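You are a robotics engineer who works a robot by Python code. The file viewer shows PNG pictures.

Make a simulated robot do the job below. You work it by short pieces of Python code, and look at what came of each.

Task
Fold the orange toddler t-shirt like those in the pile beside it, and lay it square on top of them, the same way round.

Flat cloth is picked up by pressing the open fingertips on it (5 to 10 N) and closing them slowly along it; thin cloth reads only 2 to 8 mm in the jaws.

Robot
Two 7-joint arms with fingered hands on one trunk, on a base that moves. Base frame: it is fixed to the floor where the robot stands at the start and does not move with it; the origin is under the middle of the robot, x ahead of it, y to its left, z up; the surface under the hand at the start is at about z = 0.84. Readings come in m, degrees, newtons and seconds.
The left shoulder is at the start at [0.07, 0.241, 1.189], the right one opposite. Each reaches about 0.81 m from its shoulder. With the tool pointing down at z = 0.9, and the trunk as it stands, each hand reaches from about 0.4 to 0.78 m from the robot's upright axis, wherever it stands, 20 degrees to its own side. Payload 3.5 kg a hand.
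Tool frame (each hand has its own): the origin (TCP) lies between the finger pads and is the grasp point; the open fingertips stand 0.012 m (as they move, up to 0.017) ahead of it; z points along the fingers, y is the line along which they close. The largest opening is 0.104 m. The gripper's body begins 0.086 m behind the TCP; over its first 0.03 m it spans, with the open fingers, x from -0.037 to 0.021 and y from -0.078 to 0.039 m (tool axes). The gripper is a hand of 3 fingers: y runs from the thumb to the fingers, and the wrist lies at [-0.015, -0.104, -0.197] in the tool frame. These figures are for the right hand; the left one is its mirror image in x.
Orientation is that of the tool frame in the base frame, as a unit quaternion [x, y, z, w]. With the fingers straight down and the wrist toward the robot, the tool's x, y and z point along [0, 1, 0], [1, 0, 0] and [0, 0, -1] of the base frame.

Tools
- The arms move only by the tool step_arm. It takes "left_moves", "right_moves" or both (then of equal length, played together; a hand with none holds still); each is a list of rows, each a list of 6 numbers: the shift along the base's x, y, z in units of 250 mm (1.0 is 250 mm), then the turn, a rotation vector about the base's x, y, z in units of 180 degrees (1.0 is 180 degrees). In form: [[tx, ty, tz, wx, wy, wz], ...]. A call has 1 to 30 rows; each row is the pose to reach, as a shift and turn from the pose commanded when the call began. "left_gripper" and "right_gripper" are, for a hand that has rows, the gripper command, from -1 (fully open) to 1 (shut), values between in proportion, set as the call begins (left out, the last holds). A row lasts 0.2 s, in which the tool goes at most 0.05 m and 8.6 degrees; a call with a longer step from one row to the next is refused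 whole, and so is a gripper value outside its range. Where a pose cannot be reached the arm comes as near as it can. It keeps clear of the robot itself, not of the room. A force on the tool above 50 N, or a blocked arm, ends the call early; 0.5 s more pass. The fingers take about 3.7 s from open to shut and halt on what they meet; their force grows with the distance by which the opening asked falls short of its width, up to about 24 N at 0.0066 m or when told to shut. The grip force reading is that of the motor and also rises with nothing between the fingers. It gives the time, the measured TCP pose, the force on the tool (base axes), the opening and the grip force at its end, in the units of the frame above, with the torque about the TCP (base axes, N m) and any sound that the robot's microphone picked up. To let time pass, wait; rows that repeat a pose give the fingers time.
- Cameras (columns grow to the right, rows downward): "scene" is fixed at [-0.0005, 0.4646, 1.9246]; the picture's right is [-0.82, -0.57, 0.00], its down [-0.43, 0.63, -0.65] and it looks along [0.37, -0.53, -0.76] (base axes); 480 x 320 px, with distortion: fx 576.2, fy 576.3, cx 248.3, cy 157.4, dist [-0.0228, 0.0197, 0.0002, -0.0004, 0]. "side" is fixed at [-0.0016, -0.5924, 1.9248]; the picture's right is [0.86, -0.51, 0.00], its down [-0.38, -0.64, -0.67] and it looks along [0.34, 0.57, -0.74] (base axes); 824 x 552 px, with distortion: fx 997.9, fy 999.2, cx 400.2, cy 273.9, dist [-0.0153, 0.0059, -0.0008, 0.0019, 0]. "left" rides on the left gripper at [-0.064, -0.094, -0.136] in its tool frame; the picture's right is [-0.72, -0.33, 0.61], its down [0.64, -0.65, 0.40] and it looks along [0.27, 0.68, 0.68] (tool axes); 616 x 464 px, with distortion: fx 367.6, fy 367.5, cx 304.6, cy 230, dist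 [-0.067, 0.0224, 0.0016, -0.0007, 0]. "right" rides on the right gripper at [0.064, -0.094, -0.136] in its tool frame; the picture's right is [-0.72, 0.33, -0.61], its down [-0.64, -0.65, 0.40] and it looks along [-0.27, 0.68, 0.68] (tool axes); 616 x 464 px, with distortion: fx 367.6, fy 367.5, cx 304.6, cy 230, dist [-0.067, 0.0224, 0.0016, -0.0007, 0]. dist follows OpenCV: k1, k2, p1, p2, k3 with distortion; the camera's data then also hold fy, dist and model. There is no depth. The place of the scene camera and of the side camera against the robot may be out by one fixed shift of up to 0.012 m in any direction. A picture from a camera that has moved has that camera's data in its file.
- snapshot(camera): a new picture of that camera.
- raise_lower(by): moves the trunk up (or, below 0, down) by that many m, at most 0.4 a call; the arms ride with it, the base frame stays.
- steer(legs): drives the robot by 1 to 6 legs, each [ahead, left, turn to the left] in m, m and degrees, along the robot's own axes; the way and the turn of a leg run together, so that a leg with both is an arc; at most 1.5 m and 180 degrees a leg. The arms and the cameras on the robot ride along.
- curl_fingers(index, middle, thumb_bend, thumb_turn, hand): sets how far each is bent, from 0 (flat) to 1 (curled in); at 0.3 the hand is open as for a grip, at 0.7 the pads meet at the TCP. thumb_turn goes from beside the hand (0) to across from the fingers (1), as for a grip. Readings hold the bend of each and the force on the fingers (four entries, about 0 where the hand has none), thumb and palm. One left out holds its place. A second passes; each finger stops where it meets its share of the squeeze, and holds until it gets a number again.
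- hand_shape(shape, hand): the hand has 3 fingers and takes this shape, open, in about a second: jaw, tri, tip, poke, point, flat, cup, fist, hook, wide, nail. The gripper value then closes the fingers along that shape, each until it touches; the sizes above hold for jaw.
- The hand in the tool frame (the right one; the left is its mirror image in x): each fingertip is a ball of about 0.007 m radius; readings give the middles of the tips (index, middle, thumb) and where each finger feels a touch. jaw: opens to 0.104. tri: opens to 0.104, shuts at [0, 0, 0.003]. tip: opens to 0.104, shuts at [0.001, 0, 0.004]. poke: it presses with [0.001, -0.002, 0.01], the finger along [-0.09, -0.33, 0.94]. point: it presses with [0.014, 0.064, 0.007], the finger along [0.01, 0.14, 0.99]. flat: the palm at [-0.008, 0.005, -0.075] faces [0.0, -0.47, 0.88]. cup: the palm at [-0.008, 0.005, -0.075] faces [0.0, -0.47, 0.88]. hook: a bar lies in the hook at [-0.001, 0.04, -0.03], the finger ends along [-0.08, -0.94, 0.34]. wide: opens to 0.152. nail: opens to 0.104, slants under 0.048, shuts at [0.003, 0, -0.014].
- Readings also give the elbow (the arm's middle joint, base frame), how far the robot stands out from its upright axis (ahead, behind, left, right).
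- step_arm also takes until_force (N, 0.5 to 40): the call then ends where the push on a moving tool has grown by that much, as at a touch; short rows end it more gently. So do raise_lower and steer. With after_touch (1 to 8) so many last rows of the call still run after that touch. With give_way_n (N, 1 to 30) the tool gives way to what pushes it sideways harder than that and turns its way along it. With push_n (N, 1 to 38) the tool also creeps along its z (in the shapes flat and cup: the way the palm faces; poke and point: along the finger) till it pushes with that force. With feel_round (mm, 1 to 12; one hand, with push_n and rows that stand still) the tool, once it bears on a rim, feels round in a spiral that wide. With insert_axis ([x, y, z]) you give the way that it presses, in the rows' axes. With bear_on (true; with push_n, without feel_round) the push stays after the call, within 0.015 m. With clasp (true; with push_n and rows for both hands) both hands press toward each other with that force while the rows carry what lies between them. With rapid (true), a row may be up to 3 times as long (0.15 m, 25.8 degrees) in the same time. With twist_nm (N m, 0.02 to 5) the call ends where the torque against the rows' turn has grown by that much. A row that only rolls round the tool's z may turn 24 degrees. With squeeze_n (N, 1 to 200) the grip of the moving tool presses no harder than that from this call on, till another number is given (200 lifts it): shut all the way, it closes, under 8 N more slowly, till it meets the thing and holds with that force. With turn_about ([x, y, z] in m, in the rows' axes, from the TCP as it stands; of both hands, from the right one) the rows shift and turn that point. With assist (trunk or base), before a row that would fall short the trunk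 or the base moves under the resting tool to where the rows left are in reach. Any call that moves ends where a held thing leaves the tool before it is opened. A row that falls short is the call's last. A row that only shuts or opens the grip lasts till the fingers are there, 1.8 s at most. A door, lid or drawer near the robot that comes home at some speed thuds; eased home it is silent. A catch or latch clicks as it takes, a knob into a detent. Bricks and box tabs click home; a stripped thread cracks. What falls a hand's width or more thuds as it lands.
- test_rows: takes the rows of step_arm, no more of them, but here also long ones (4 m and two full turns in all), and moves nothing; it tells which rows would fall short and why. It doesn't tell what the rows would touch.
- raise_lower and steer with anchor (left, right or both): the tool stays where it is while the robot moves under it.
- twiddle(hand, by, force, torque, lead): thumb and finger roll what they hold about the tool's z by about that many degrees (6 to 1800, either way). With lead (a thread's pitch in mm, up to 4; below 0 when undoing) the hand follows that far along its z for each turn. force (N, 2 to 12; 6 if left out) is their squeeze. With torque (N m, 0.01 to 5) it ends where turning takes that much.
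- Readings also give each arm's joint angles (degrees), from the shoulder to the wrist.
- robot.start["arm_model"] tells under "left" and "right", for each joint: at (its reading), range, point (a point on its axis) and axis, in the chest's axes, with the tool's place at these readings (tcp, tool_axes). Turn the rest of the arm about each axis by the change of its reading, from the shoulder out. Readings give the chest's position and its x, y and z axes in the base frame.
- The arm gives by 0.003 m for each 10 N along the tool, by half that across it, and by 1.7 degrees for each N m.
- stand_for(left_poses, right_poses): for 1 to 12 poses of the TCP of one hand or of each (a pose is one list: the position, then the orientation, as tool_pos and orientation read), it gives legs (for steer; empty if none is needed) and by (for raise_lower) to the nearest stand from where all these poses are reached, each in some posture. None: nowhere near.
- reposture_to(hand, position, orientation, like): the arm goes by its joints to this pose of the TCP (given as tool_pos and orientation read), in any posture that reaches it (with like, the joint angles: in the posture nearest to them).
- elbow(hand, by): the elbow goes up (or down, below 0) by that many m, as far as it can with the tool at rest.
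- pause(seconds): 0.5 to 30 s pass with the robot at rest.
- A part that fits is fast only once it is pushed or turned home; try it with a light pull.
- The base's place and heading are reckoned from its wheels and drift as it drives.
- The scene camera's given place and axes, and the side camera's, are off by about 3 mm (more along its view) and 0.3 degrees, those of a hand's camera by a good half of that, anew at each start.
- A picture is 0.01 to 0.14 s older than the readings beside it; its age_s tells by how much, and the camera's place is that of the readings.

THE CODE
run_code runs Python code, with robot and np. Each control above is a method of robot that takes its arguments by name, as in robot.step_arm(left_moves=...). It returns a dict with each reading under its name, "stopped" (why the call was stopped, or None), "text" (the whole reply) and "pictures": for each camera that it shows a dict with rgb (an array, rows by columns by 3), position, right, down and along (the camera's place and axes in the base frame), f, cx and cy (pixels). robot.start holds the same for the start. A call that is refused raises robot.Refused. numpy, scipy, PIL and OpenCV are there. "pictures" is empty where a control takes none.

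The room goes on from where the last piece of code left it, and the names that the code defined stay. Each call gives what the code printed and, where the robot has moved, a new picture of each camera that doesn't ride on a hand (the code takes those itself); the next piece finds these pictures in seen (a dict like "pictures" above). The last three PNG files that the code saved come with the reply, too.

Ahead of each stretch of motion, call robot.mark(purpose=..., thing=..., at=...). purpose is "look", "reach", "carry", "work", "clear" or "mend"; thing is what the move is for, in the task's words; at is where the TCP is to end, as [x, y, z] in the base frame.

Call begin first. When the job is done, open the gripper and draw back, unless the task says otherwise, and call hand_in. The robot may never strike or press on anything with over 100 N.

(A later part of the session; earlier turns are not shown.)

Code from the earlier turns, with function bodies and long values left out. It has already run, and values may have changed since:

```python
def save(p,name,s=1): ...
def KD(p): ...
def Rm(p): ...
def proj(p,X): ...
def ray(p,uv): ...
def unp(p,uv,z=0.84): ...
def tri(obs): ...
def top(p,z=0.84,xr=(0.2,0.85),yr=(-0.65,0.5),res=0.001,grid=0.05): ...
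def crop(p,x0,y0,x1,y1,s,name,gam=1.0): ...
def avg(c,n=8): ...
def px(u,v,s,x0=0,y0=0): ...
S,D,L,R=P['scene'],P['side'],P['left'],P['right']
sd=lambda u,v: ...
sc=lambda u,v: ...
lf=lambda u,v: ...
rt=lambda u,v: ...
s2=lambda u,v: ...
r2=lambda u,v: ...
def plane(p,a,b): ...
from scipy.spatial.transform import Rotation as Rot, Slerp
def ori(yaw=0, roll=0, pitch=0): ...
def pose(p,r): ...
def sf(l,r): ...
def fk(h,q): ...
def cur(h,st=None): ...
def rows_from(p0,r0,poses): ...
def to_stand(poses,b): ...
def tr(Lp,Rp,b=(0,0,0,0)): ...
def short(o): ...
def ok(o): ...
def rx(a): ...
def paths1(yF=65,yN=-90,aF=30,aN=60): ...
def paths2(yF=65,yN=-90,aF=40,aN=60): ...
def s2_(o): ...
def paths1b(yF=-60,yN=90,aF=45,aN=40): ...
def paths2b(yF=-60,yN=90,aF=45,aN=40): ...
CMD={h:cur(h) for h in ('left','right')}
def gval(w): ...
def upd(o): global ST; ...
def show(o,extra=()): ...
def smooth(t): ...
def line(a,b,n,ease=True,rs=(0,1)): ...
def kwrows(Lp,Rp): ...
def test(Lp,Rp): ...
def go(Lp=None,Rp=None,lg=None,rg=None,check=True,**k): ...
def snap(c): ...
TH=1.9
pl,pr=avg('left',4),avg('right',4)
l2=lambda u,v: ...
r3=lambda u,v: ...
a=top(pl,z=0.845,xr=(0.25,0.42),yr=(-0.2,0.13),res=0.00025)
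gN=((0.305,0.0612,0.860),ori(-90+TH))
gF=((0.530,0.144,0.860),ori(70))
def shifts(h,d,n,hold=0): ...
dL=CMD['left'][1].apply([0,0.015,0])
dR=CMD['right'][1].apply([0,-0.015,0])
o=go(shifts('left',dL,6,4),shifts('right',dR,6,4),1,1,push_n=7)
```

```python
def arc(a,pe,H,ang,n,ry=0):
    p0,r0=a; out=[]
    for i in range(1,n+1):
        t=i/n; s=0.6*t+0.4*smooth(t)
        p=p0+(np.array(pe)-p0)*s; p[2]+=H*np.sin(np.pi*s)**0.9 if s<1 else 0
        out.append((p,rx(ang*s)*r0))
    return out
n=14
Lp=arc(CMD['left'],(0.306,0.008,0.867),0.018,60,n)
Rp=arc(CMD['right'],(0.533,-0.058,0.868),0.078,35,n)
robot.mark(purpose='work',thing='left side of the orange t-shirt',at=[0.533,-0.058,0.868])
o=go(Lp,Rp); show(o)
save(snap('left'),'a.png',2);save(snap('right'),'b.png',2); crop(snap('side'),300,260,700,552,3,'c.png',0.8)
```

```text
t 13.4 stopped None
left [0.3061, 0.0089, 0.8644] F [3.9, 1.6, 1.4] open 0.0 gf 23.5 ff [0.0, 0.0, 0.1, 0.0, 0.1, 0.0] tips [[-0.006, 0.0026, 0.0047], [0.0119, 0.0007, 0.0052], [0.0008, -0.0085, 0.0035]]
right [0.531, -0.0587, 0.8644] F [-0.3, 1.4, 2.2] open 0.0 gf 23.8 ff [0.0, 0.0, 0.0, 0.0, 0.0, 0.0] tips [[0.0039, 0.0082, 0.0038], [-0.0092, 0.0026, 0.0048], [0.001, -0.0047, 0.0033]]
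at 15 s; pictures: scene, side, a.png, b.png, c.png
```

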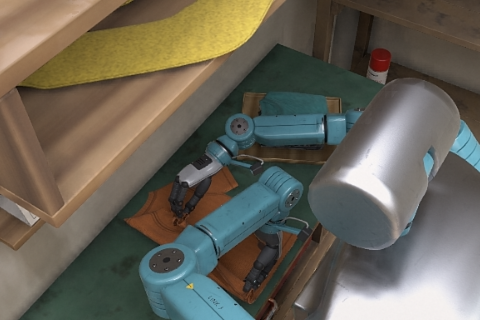

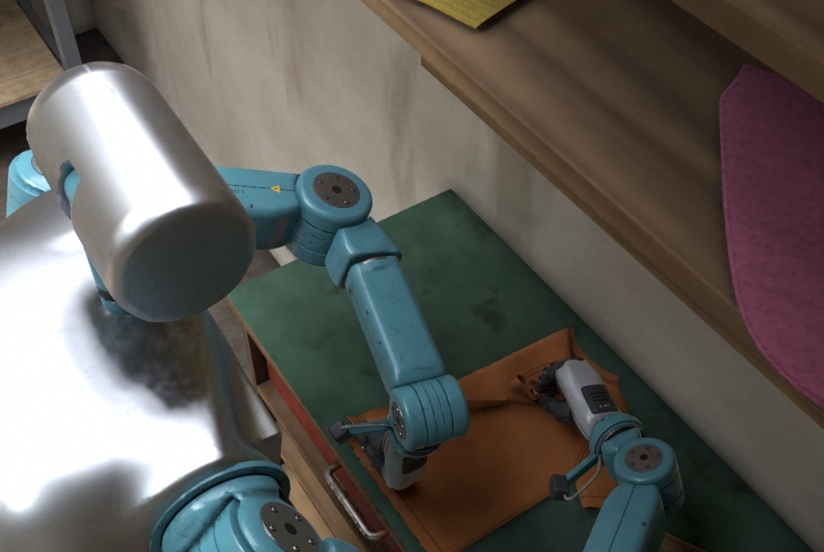

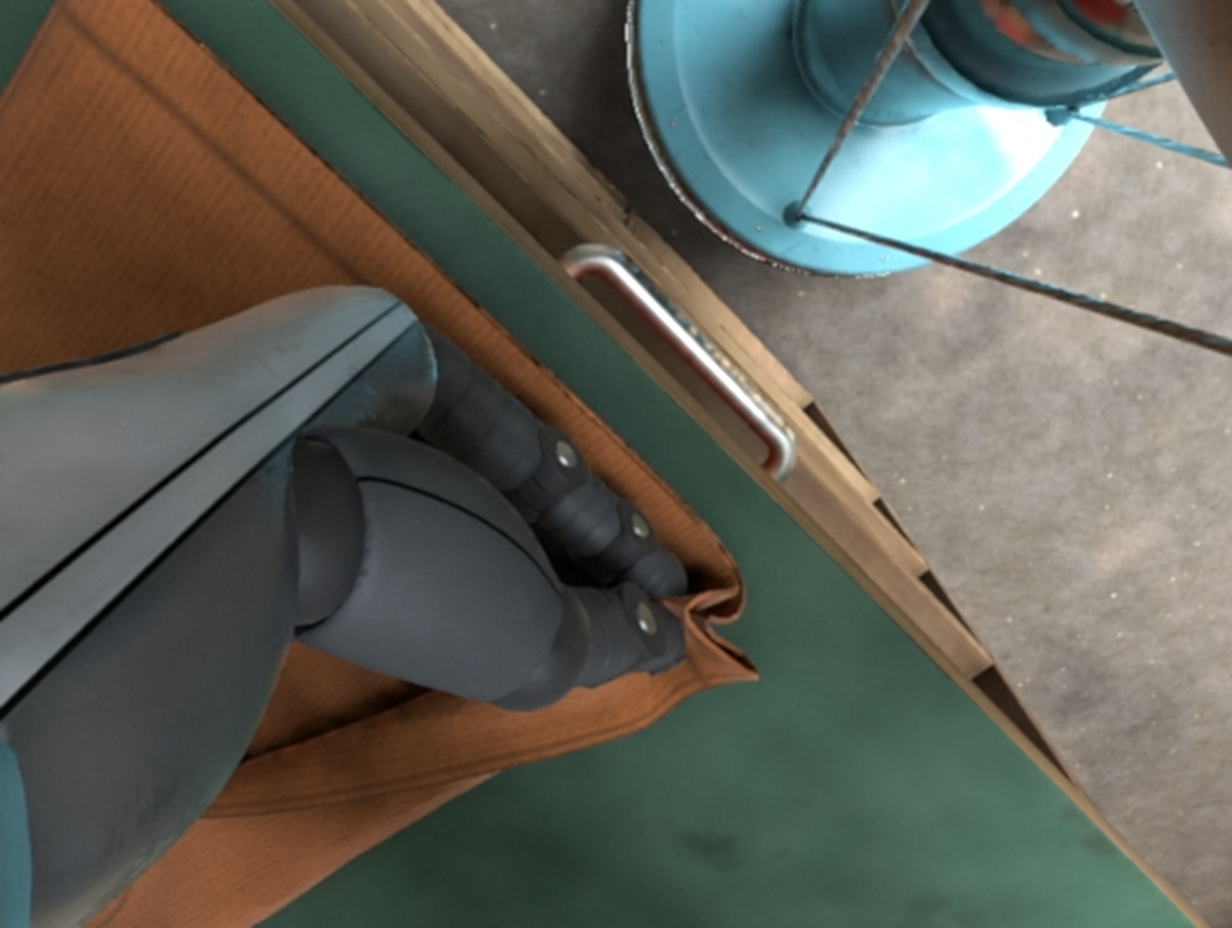

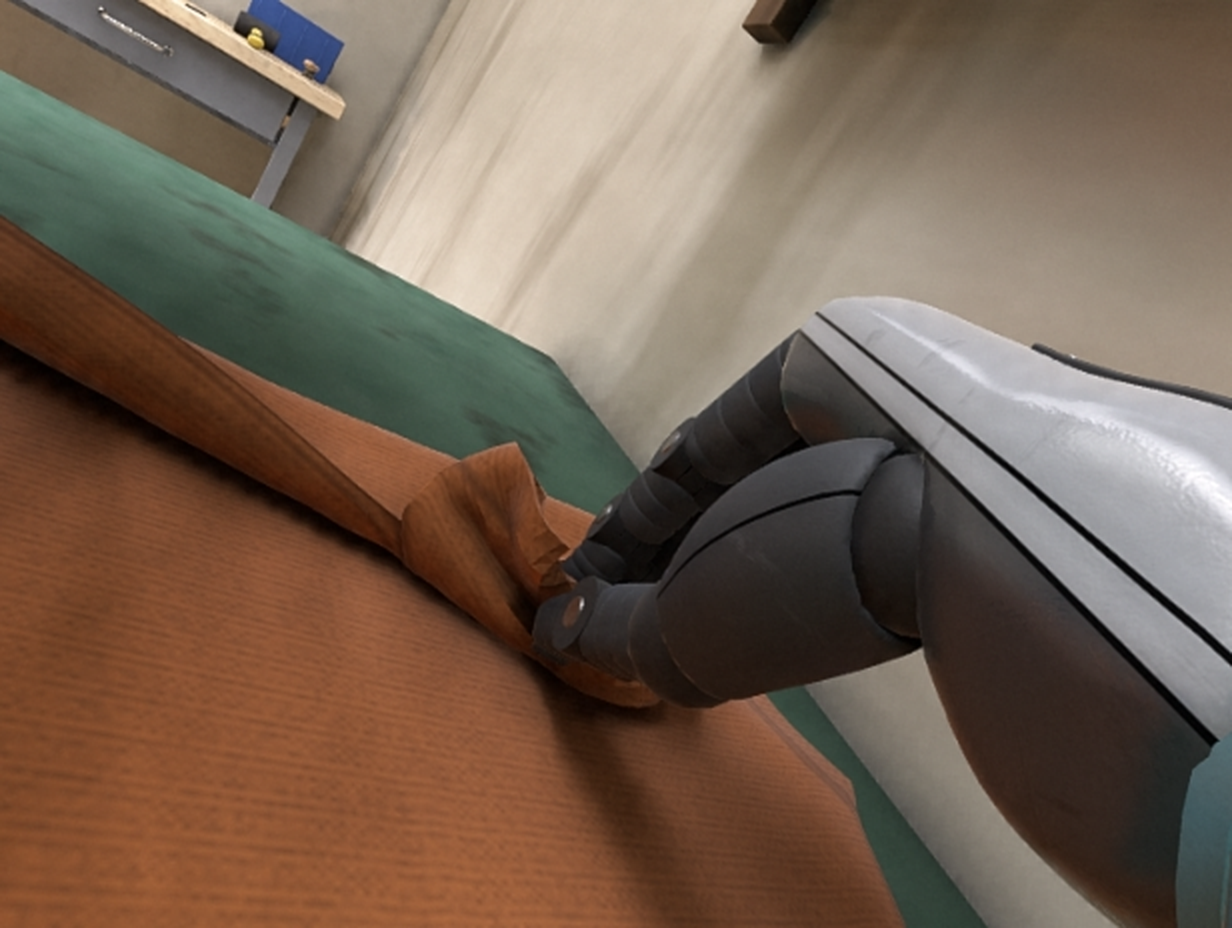

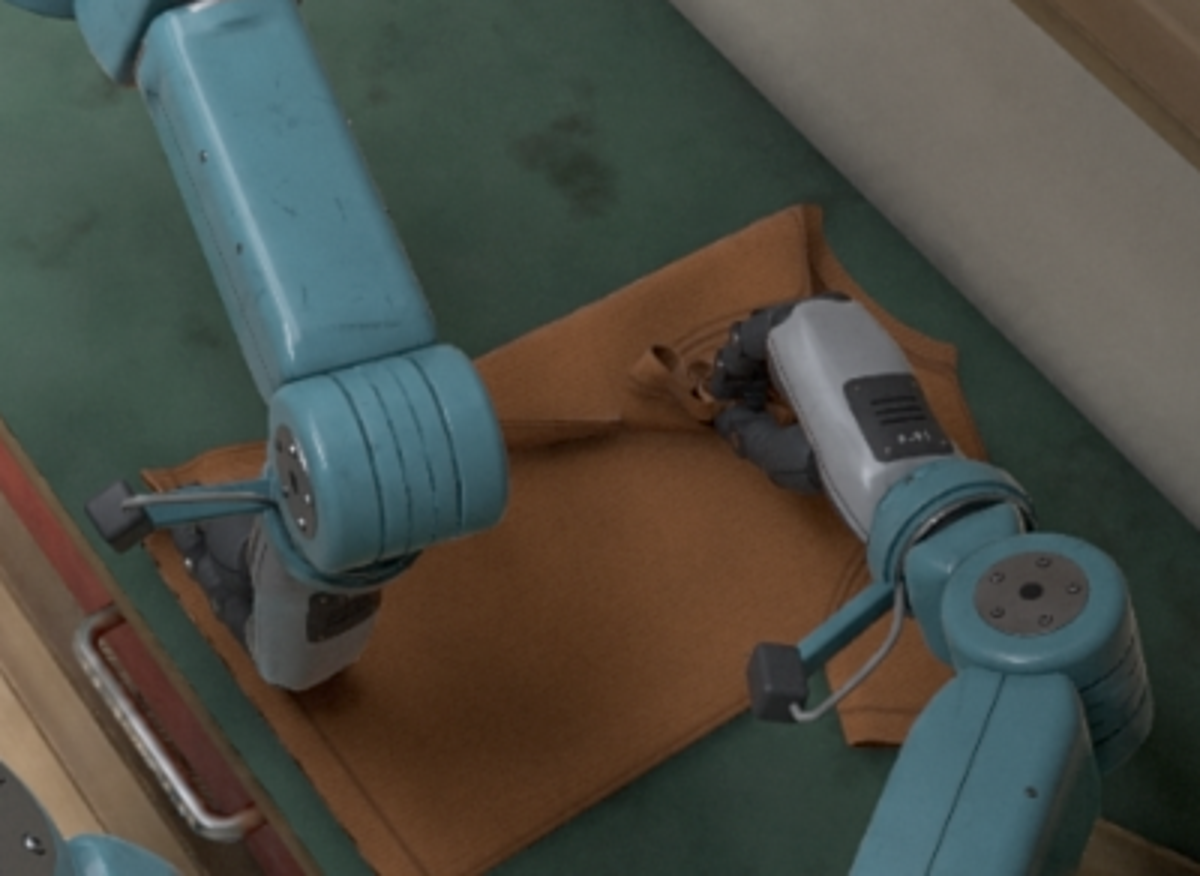

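```python
for h in CMD: CMD[h]=cur(h)
# fit the fixed cameras' shifts to points measured by the hand cameras
ZT=0.8425
ref={'Lsl_top':(0.5435,0.1835),'Lsl_bot':(0.4725,0.135),'Rsl_top':(0.5583,-0.2525),'Rsl_bot':(0.4852,-0.2096),'Rpit':(0.4989,-0.1756),'hemL':(0.2836,0.090),'hemR':(0.2930,-0.178)}
obsS={'Lsl_top':px(317,892,3),'Lsl_bot':px(446,892,3),'Rsl_top':px(672,480,3),'Rsl_bot':px(717,553,3),'Rpit':px(680,576,3),'hemR':px(902,694,3)}
obsD={'Lsl_top':px(597,90,4,300,260),'Lsl_bot':px(500,255,4,300,260),'Rsl_bot':px(1143,1001,4,300,260),'Rpit':px(1110,888,4,300,260),'hemL':px(82,578,4,300,260)}
SH={}
for c,p,ob in (('scene',S,obsS),('side',D,obsD)):
    q=dict(p); q['position']=p['position']+[0,0,-0.008]
    e=np.array([np.array(ref[k])-unp(q,[uv],ZT)[0][:2] for k,uv in ob.items()]); print(c,e.mean(0),e.std(0))
    SH[c]=np.r_[e.mean(0),-0.008]
def fix(c,n=4):
    p=avg(c,n); p['position']=p['position']+SH[c]; return p
def tops(z=0.846,xr=(0.25,0.68),yr=(-0.3,0.15),res=0.0006,name='a.png',gam=0.75):
    ims=[top(fix(c),z,xr,yr,res) for c in ('scene','side')]
    save((255*(np.hstack(ims)/255.)**gam).astype(np.uint8),name)
tops()
crop(avg('left'),250,250,420,420,7,'b.png',0.7)
```

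```text
scene [-0.0024 -0.0012] [0.0025 0.0019]
side [-0.0046 -0.0051] [0.001 0.002]
at 19 s; pictures: a.png, b.png
```

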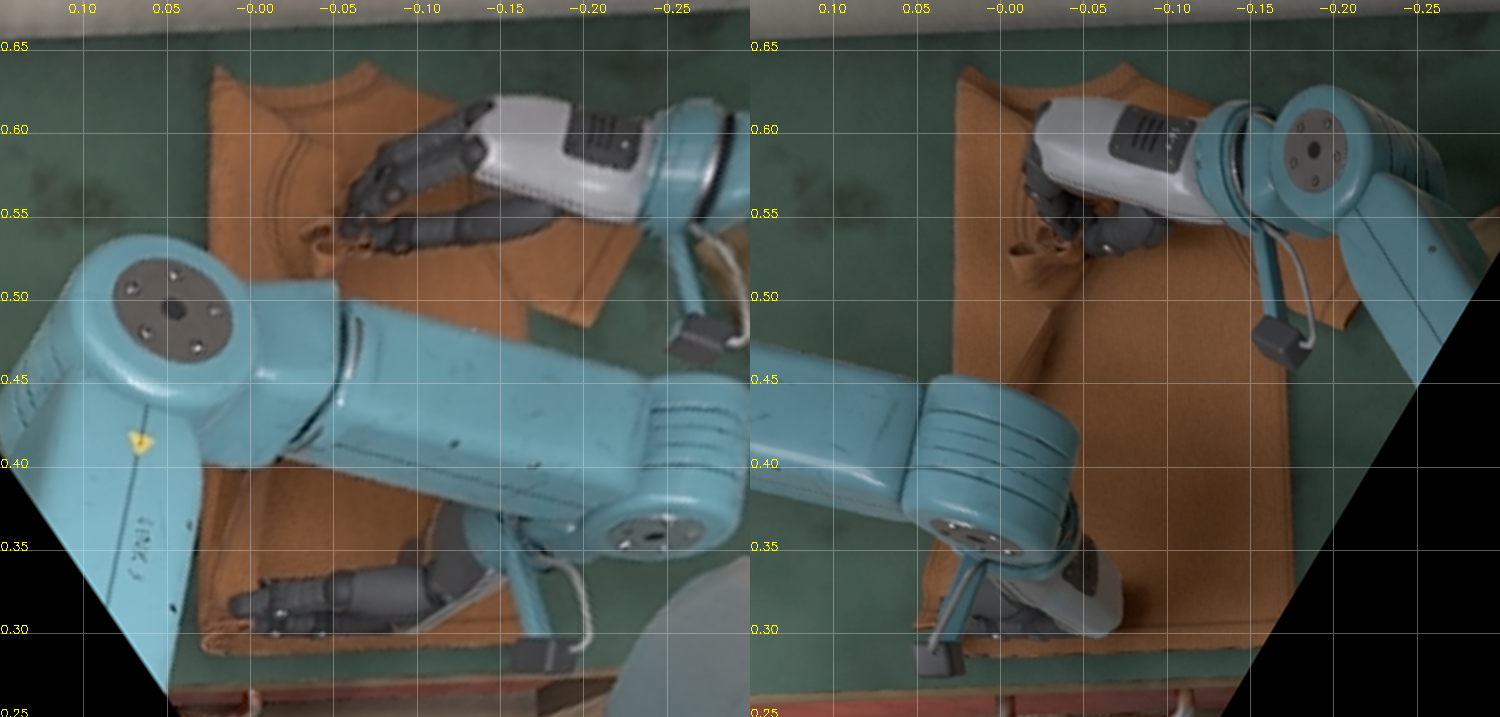

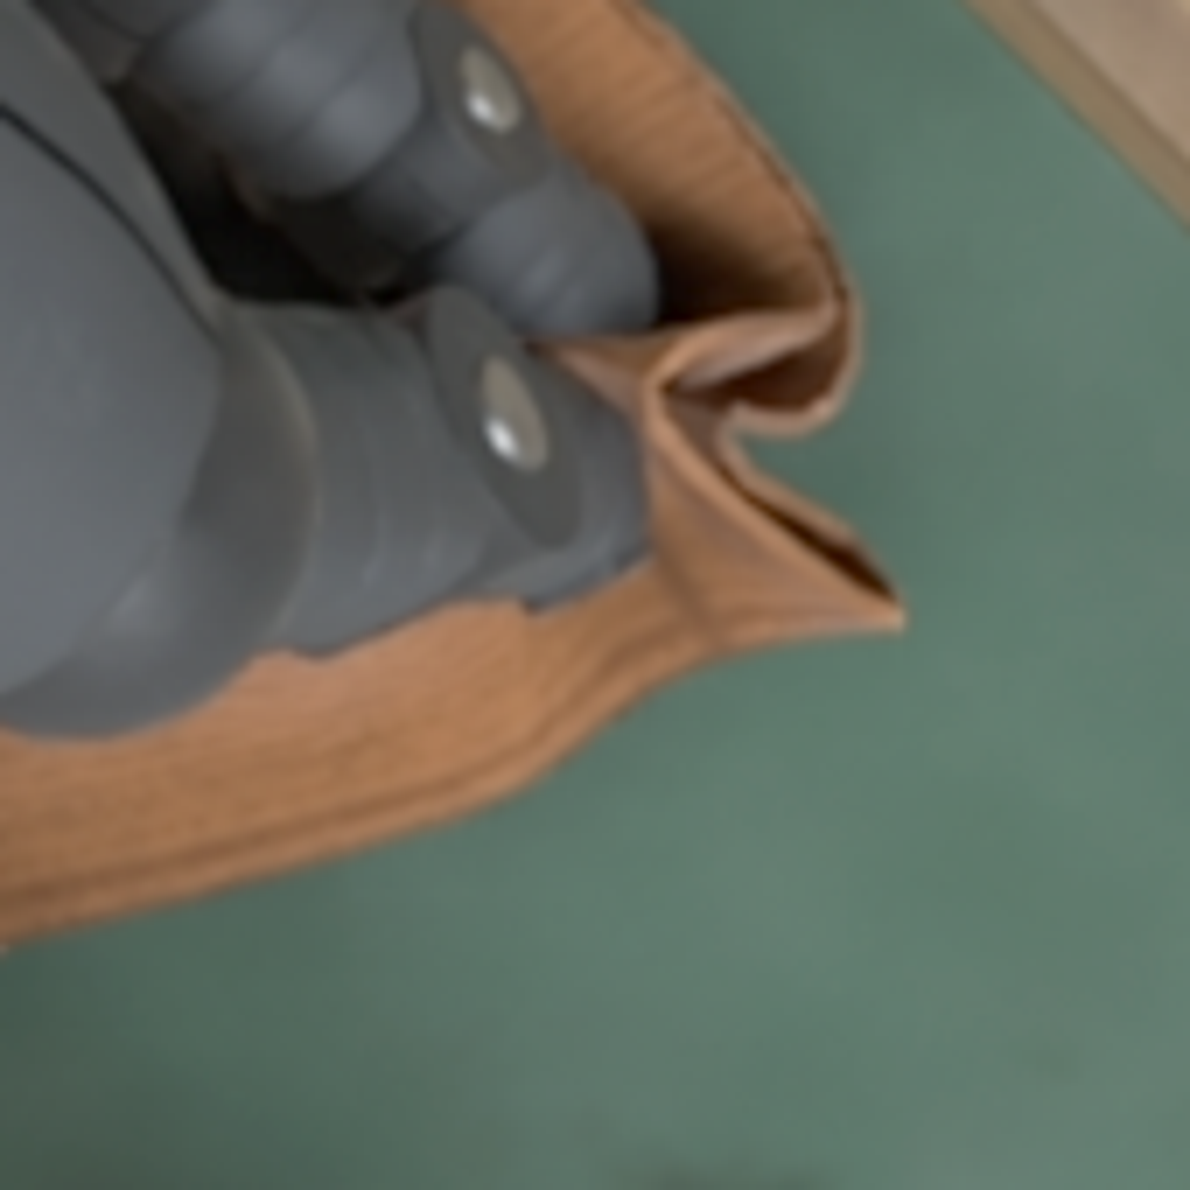

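```python
from scipy.interpolate import CubicSpline
def spline(a,ways,n,ease=0.4):
    # ways: list of (pos,rot); smooth path through them
    Pp=np.array([a[0]]+[w[0] for w in ways],float); Rs=Rot.concatenate([a[1]]+[w[1] for w in ways])
    d=np.r_[0,np.cumsum(np.maximum(np.linalg.norm(np.diff(Pp,axis=0),axis=1),[ (Rs[i+1]*Rs[i].inv()).magnitude()*0.2 for i in range(len(ways))])+1e-6)]; d/=d[-1]
    cs=CubicSpline(d,Pp,bc_type='natural'); sl=Slerp(d,Rs); out=[]
    for i in range(1,n+1):
        t=i/n; s=min(1,(1-ease)*t+ease*smooth(t)); out.append((cs(s),sl(s)))
    return out
r=CMD['right'][1]
robot.mark(purpose='mend',thing='left sleeve of the orange t-shirt',at=[0.530,-0.028,0.864])
Rp=spline(CMD['right'],[((0.529,-0.015,0.897),r),((0.528,0.018,0.905),r),((0.529,0.0,0.885),r),((0.530,-0.028,0.864),r)],11)
o=go(None,Rp); show(o)
tops(); save(snap('right'),'b.png',2)
```

```text
t 21.6 stopped None
left [0.3061, 0.0091, 0.8643] F [3.6, 1.9, 1.3] open 0.0 gf 24.0 ff [0.0, 0.1, 0.1, 0.0, 0.0, 0.0] tips [[-0.006, 0.0026, 0.0047], [0.0119, 0.0007, 0.0052], [0.0008, -0.0085, 0.0035]]
right [0.53, -0.0279, 0.8636] F [0.3, 1.2, 1.8] open 0.0 gf 24.1 ff [0.1, 0.1, 0.0, 0.1, 0.1, 0.0] tips [[0.0039, 0.0082, 0.0038], [-0.0087, 0.0029, 0.0047], [0.0016, -0.0054, 0.0037]]
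at 23 s; pictures: scene, side, a.png, b.png
```

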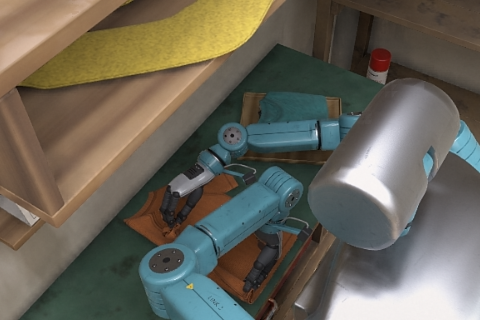

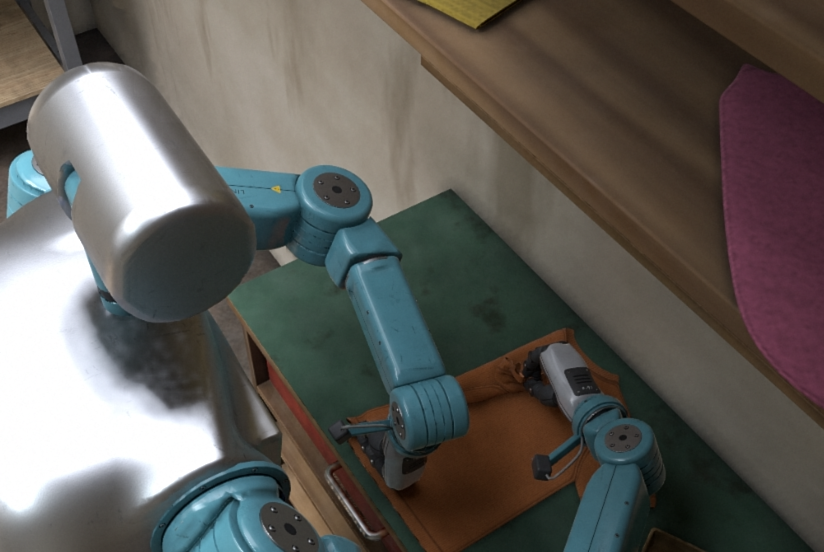

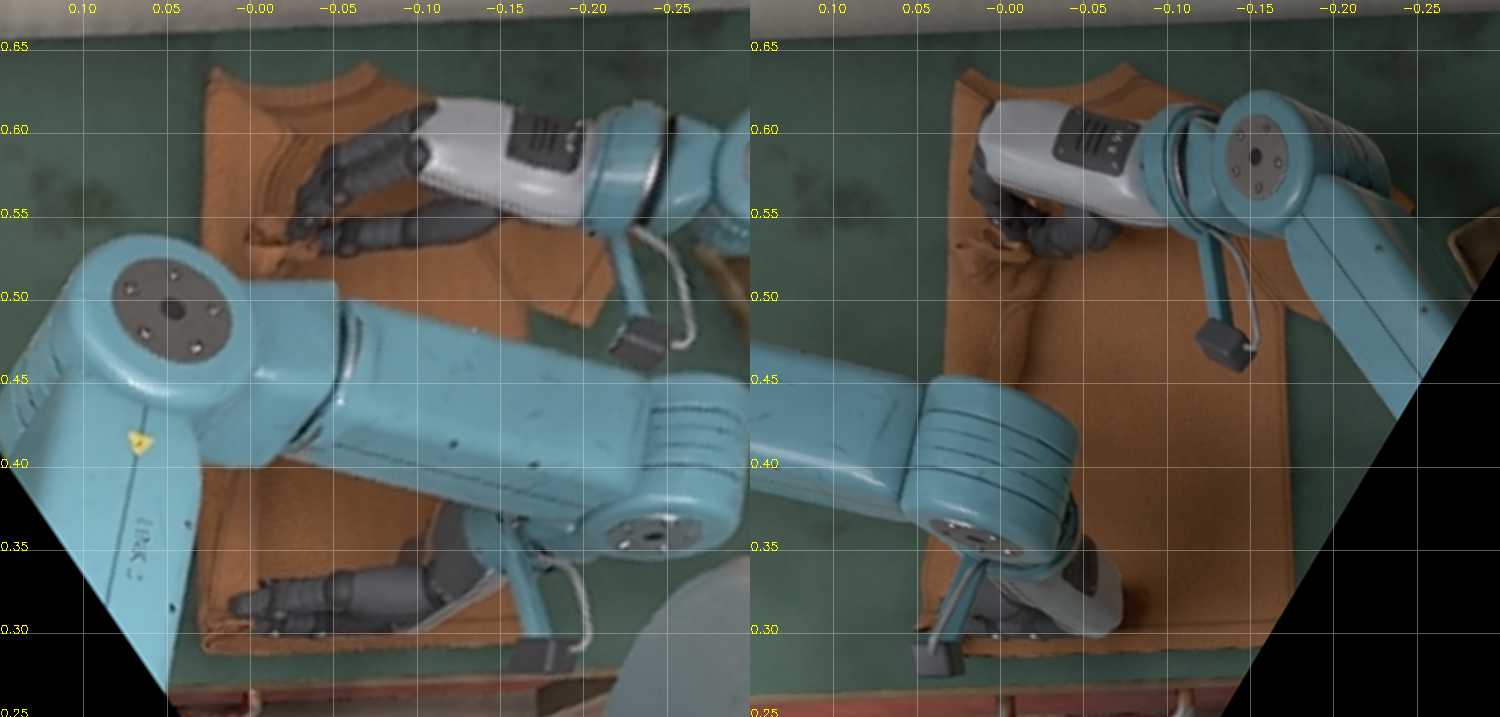

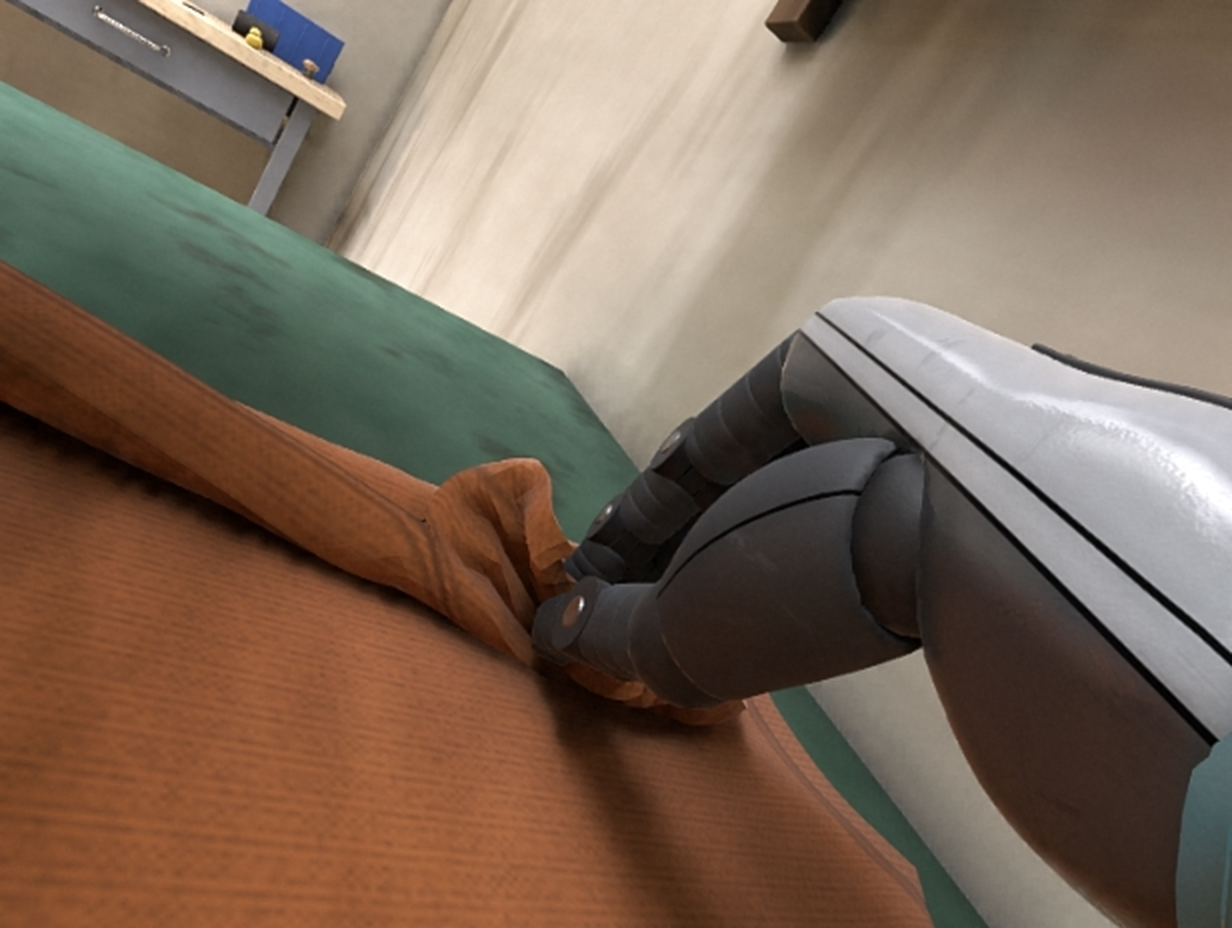

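```python
robot.mark(purpose='clear',thing='left side of the orange t-shirt',at=[0.535,-0.02,0.872])
dL=CMD['left'][1].apply([0,-0.010,0]); dR=CMD['right'][1].apply([0,0.010,0])
o=go(shifts('left',dL,5,1),shifts('right',dR,5,1),gval(0.026),gval(0.026)); show(o)
save(snap('left'),'a.png',2);save(snap('right'),'b.png',2); crop(snap('side'),300,260,700,552,3,'c.png',0.8)
```

```text
t 24.2 stopped None
left [0.3061, 0.0159, 0.8748] F [2.8, 5.6, 11.5] open 0.0288 gf 0.1 ff [0.1, 0.1, 0.0, 0.0, 0.0, 0.0] tips [[-0.0063, 0.0212, 0.0041], [0.0107, 0.0205, 0.0027], [0.0, -0.021, 0.0033]]
right [0.5331, -0.0193, 0.8692] F [0.5, 1.0, 1.2] open 0.0272 gf 0.1 ff [0.0, 0.0, 0.0, 0.0, 0.1, 0.1] tips [[0.0062, 0.0206, 0.0043], [-0.0113, 0.0196, 0.0048], [-0.0002, -0.0214, 0.003]]
at 24 s; pictures: scene, side, a.png, b.png, c.png
```

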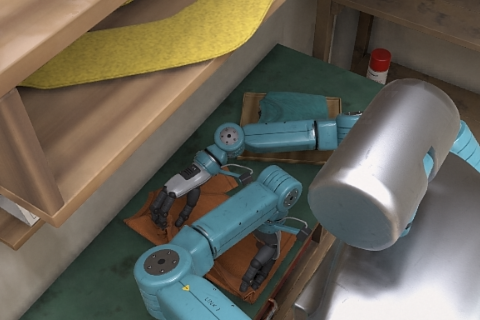

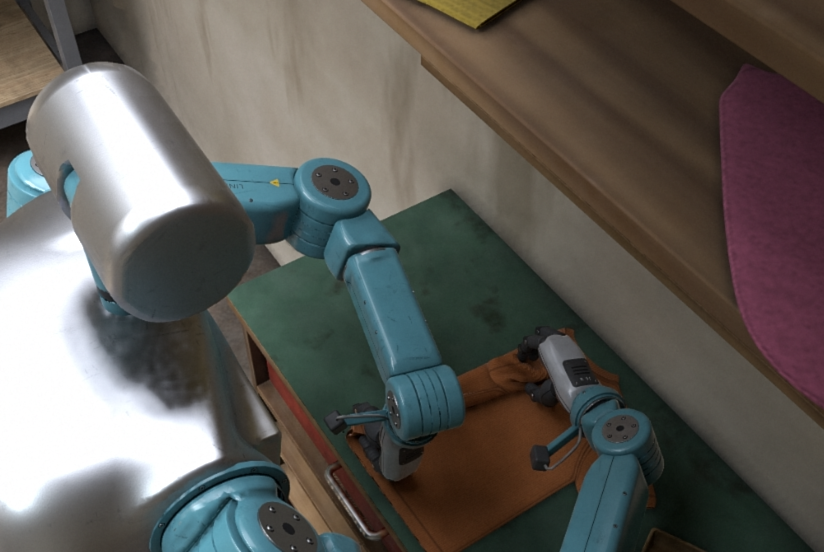

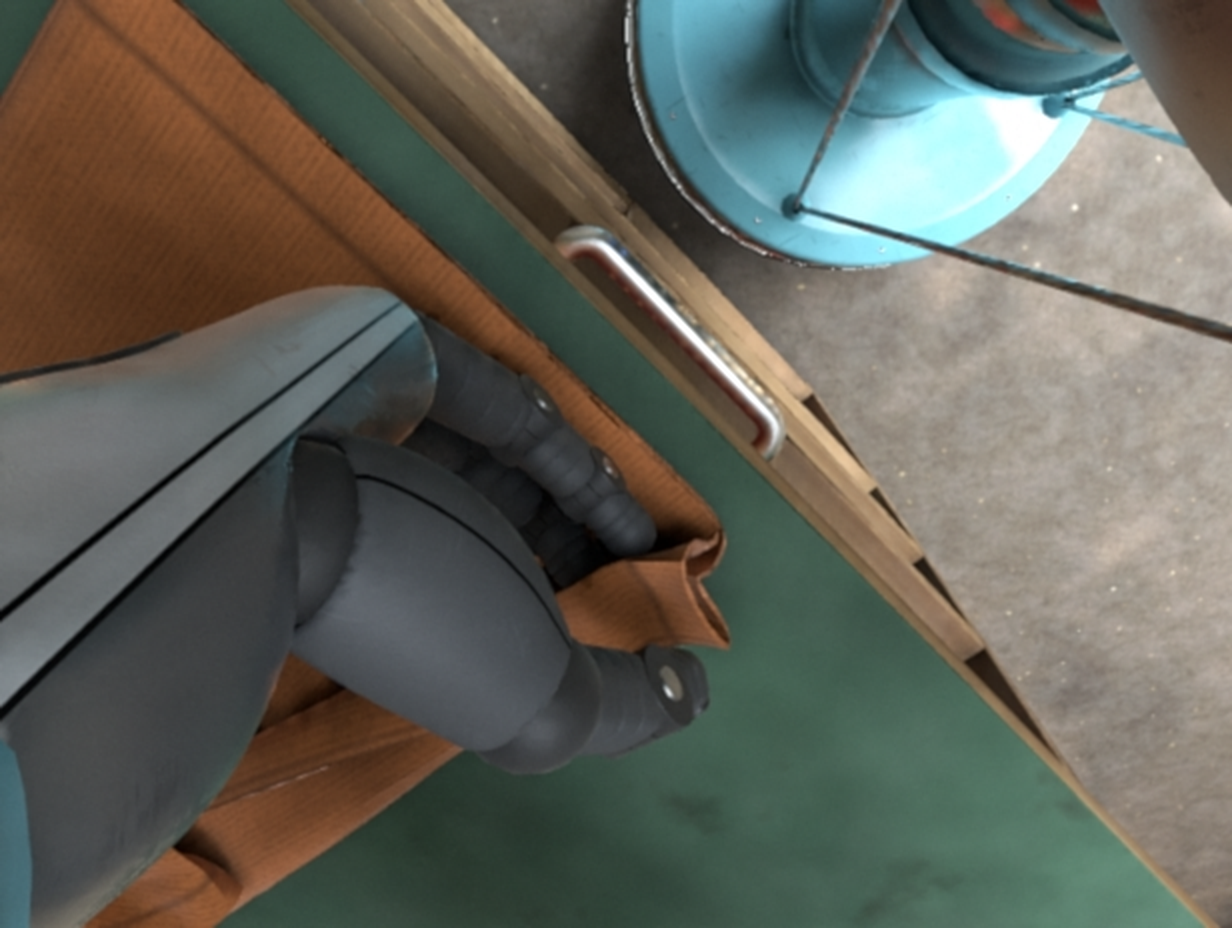

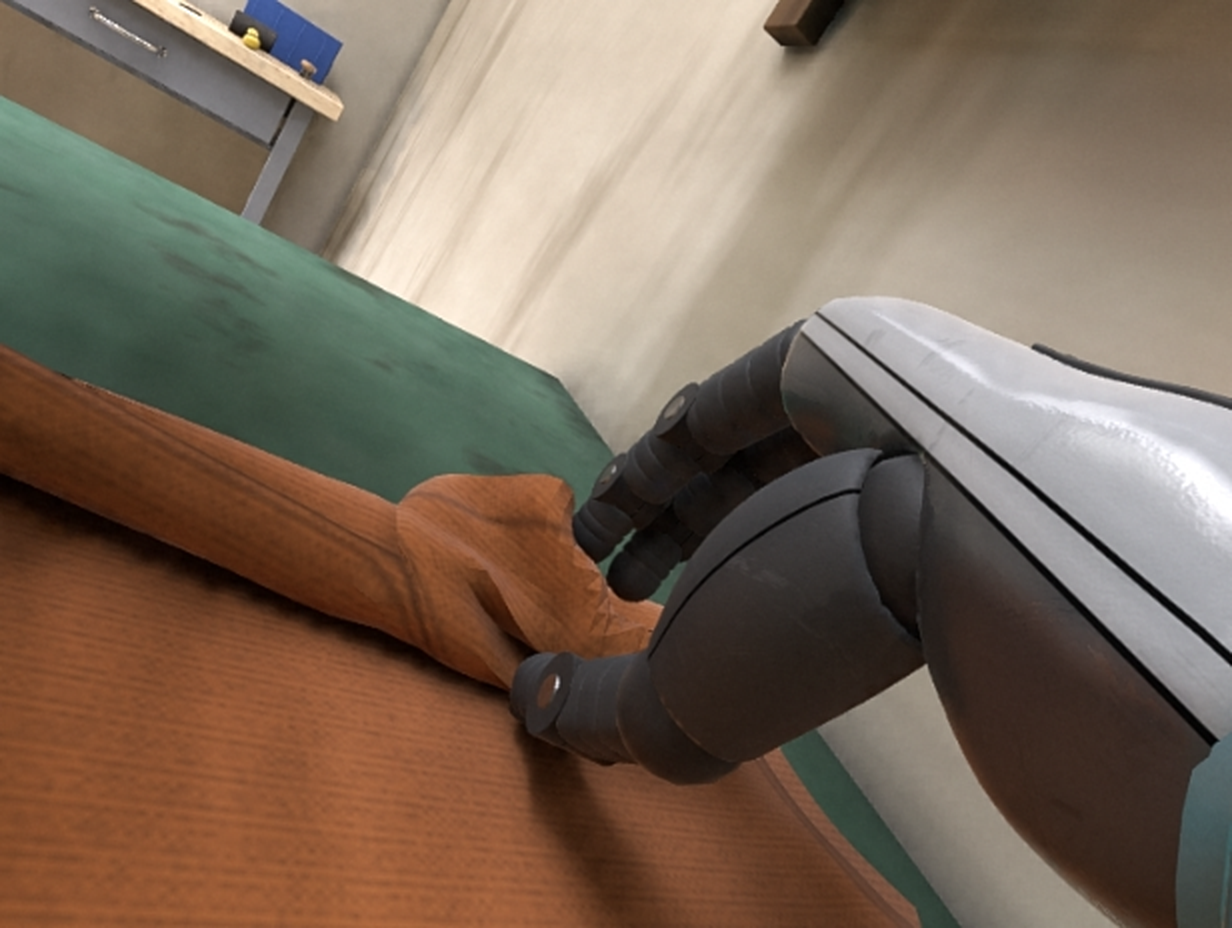

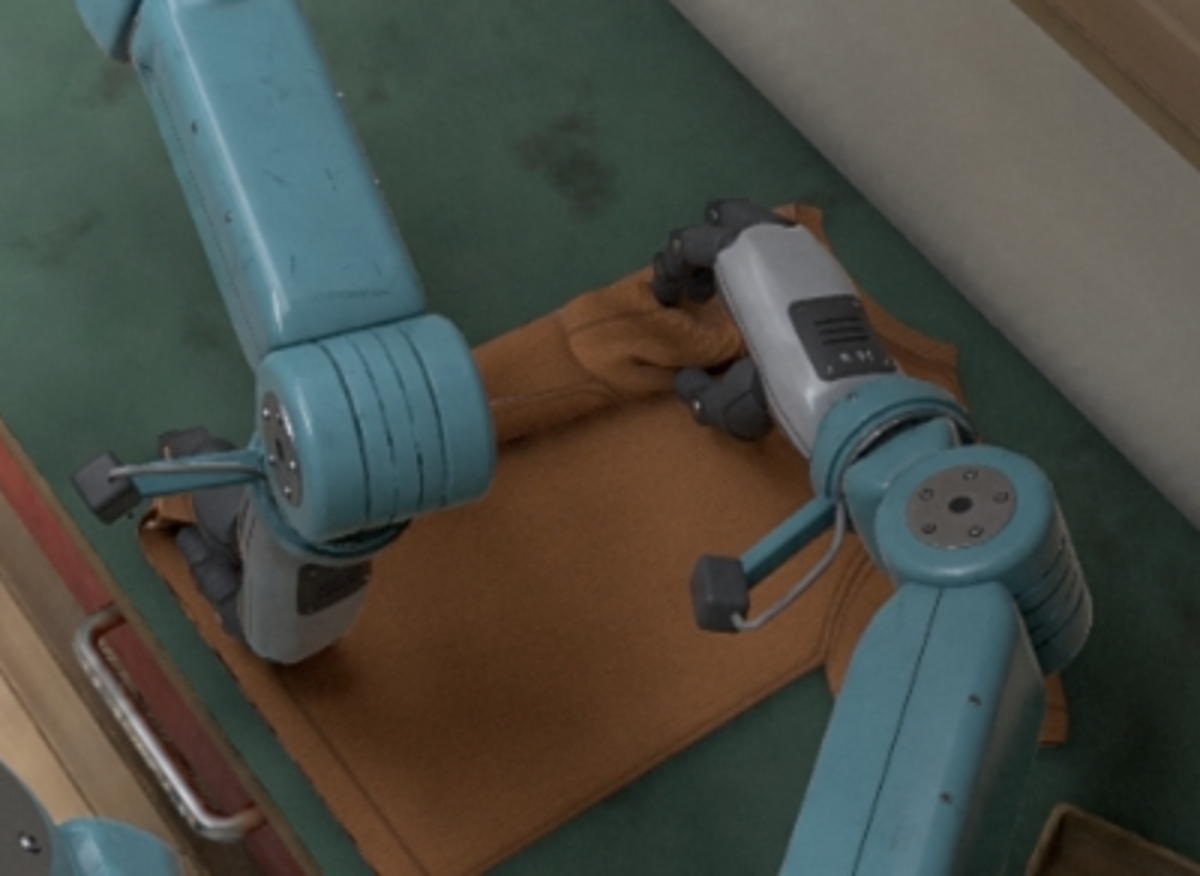

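```python
plA,prA=avg('left',4),avg('right',4)
for h in CMD: CMD[h]=cur(h)
CMD['left']=(CMD['left'][0]-[0,0.001,0.002],CMD['left'][1])
robot.mark(purpose='mend',thing='curled edge of the orange t-shirt',at=[0.30,0.03,0.90])
Lp=spline(CMD['left'],[((0.305,0.0,0.886),rx(48)*ori(-88)),((0.302,0.012,0.903),rx(24)*ori(-88)),((0.300,0.03,0.90),ori(-88))],11)
Rp=spline(CMD['right'],[((0.533,-0.028,0.882),rx(28)*ori(72)),((0.533,-0.018,0.90),rx(14)*ori(76)),((0.533,0.0,0.905),ori(80))],11)
o=go(Lp,Rp); show(o)
plB,prB=avg('left',4),avg('right',4)
save(plB,'b.png',2);save(prB,'c.png',2); tops(z=0.85)
```

```text
t 26.9 stopped None
left [0.3001, 0.029, 0.8998] F [-0.3, -1.5, 0.7] open 0.0275 gf 0.1 ff [0.0, 0.0, 0.1, 0.1, 0.0, 0.0] tips [[-0.0063, 0.0212, 0.0041], [0.0118, 0.0201, 0.0042], [0.0, -0.021, 0.0033]]
right [0.5332, -0.0011, 0.9043] F [-0.2, -0.2, -0.2] open 0.027 gf 0.1 ff [0.0, 0.1, 0.0, 0.0, 0.0, 0.0] tips [[0.0062, 0.0206, 0.0043], [-0.0113, 0.0196, 0.0048], [-0.0002, -0.0214, 0.003]]
at 27 s; pictures: scene, side, b.png, c.png, a.png
```

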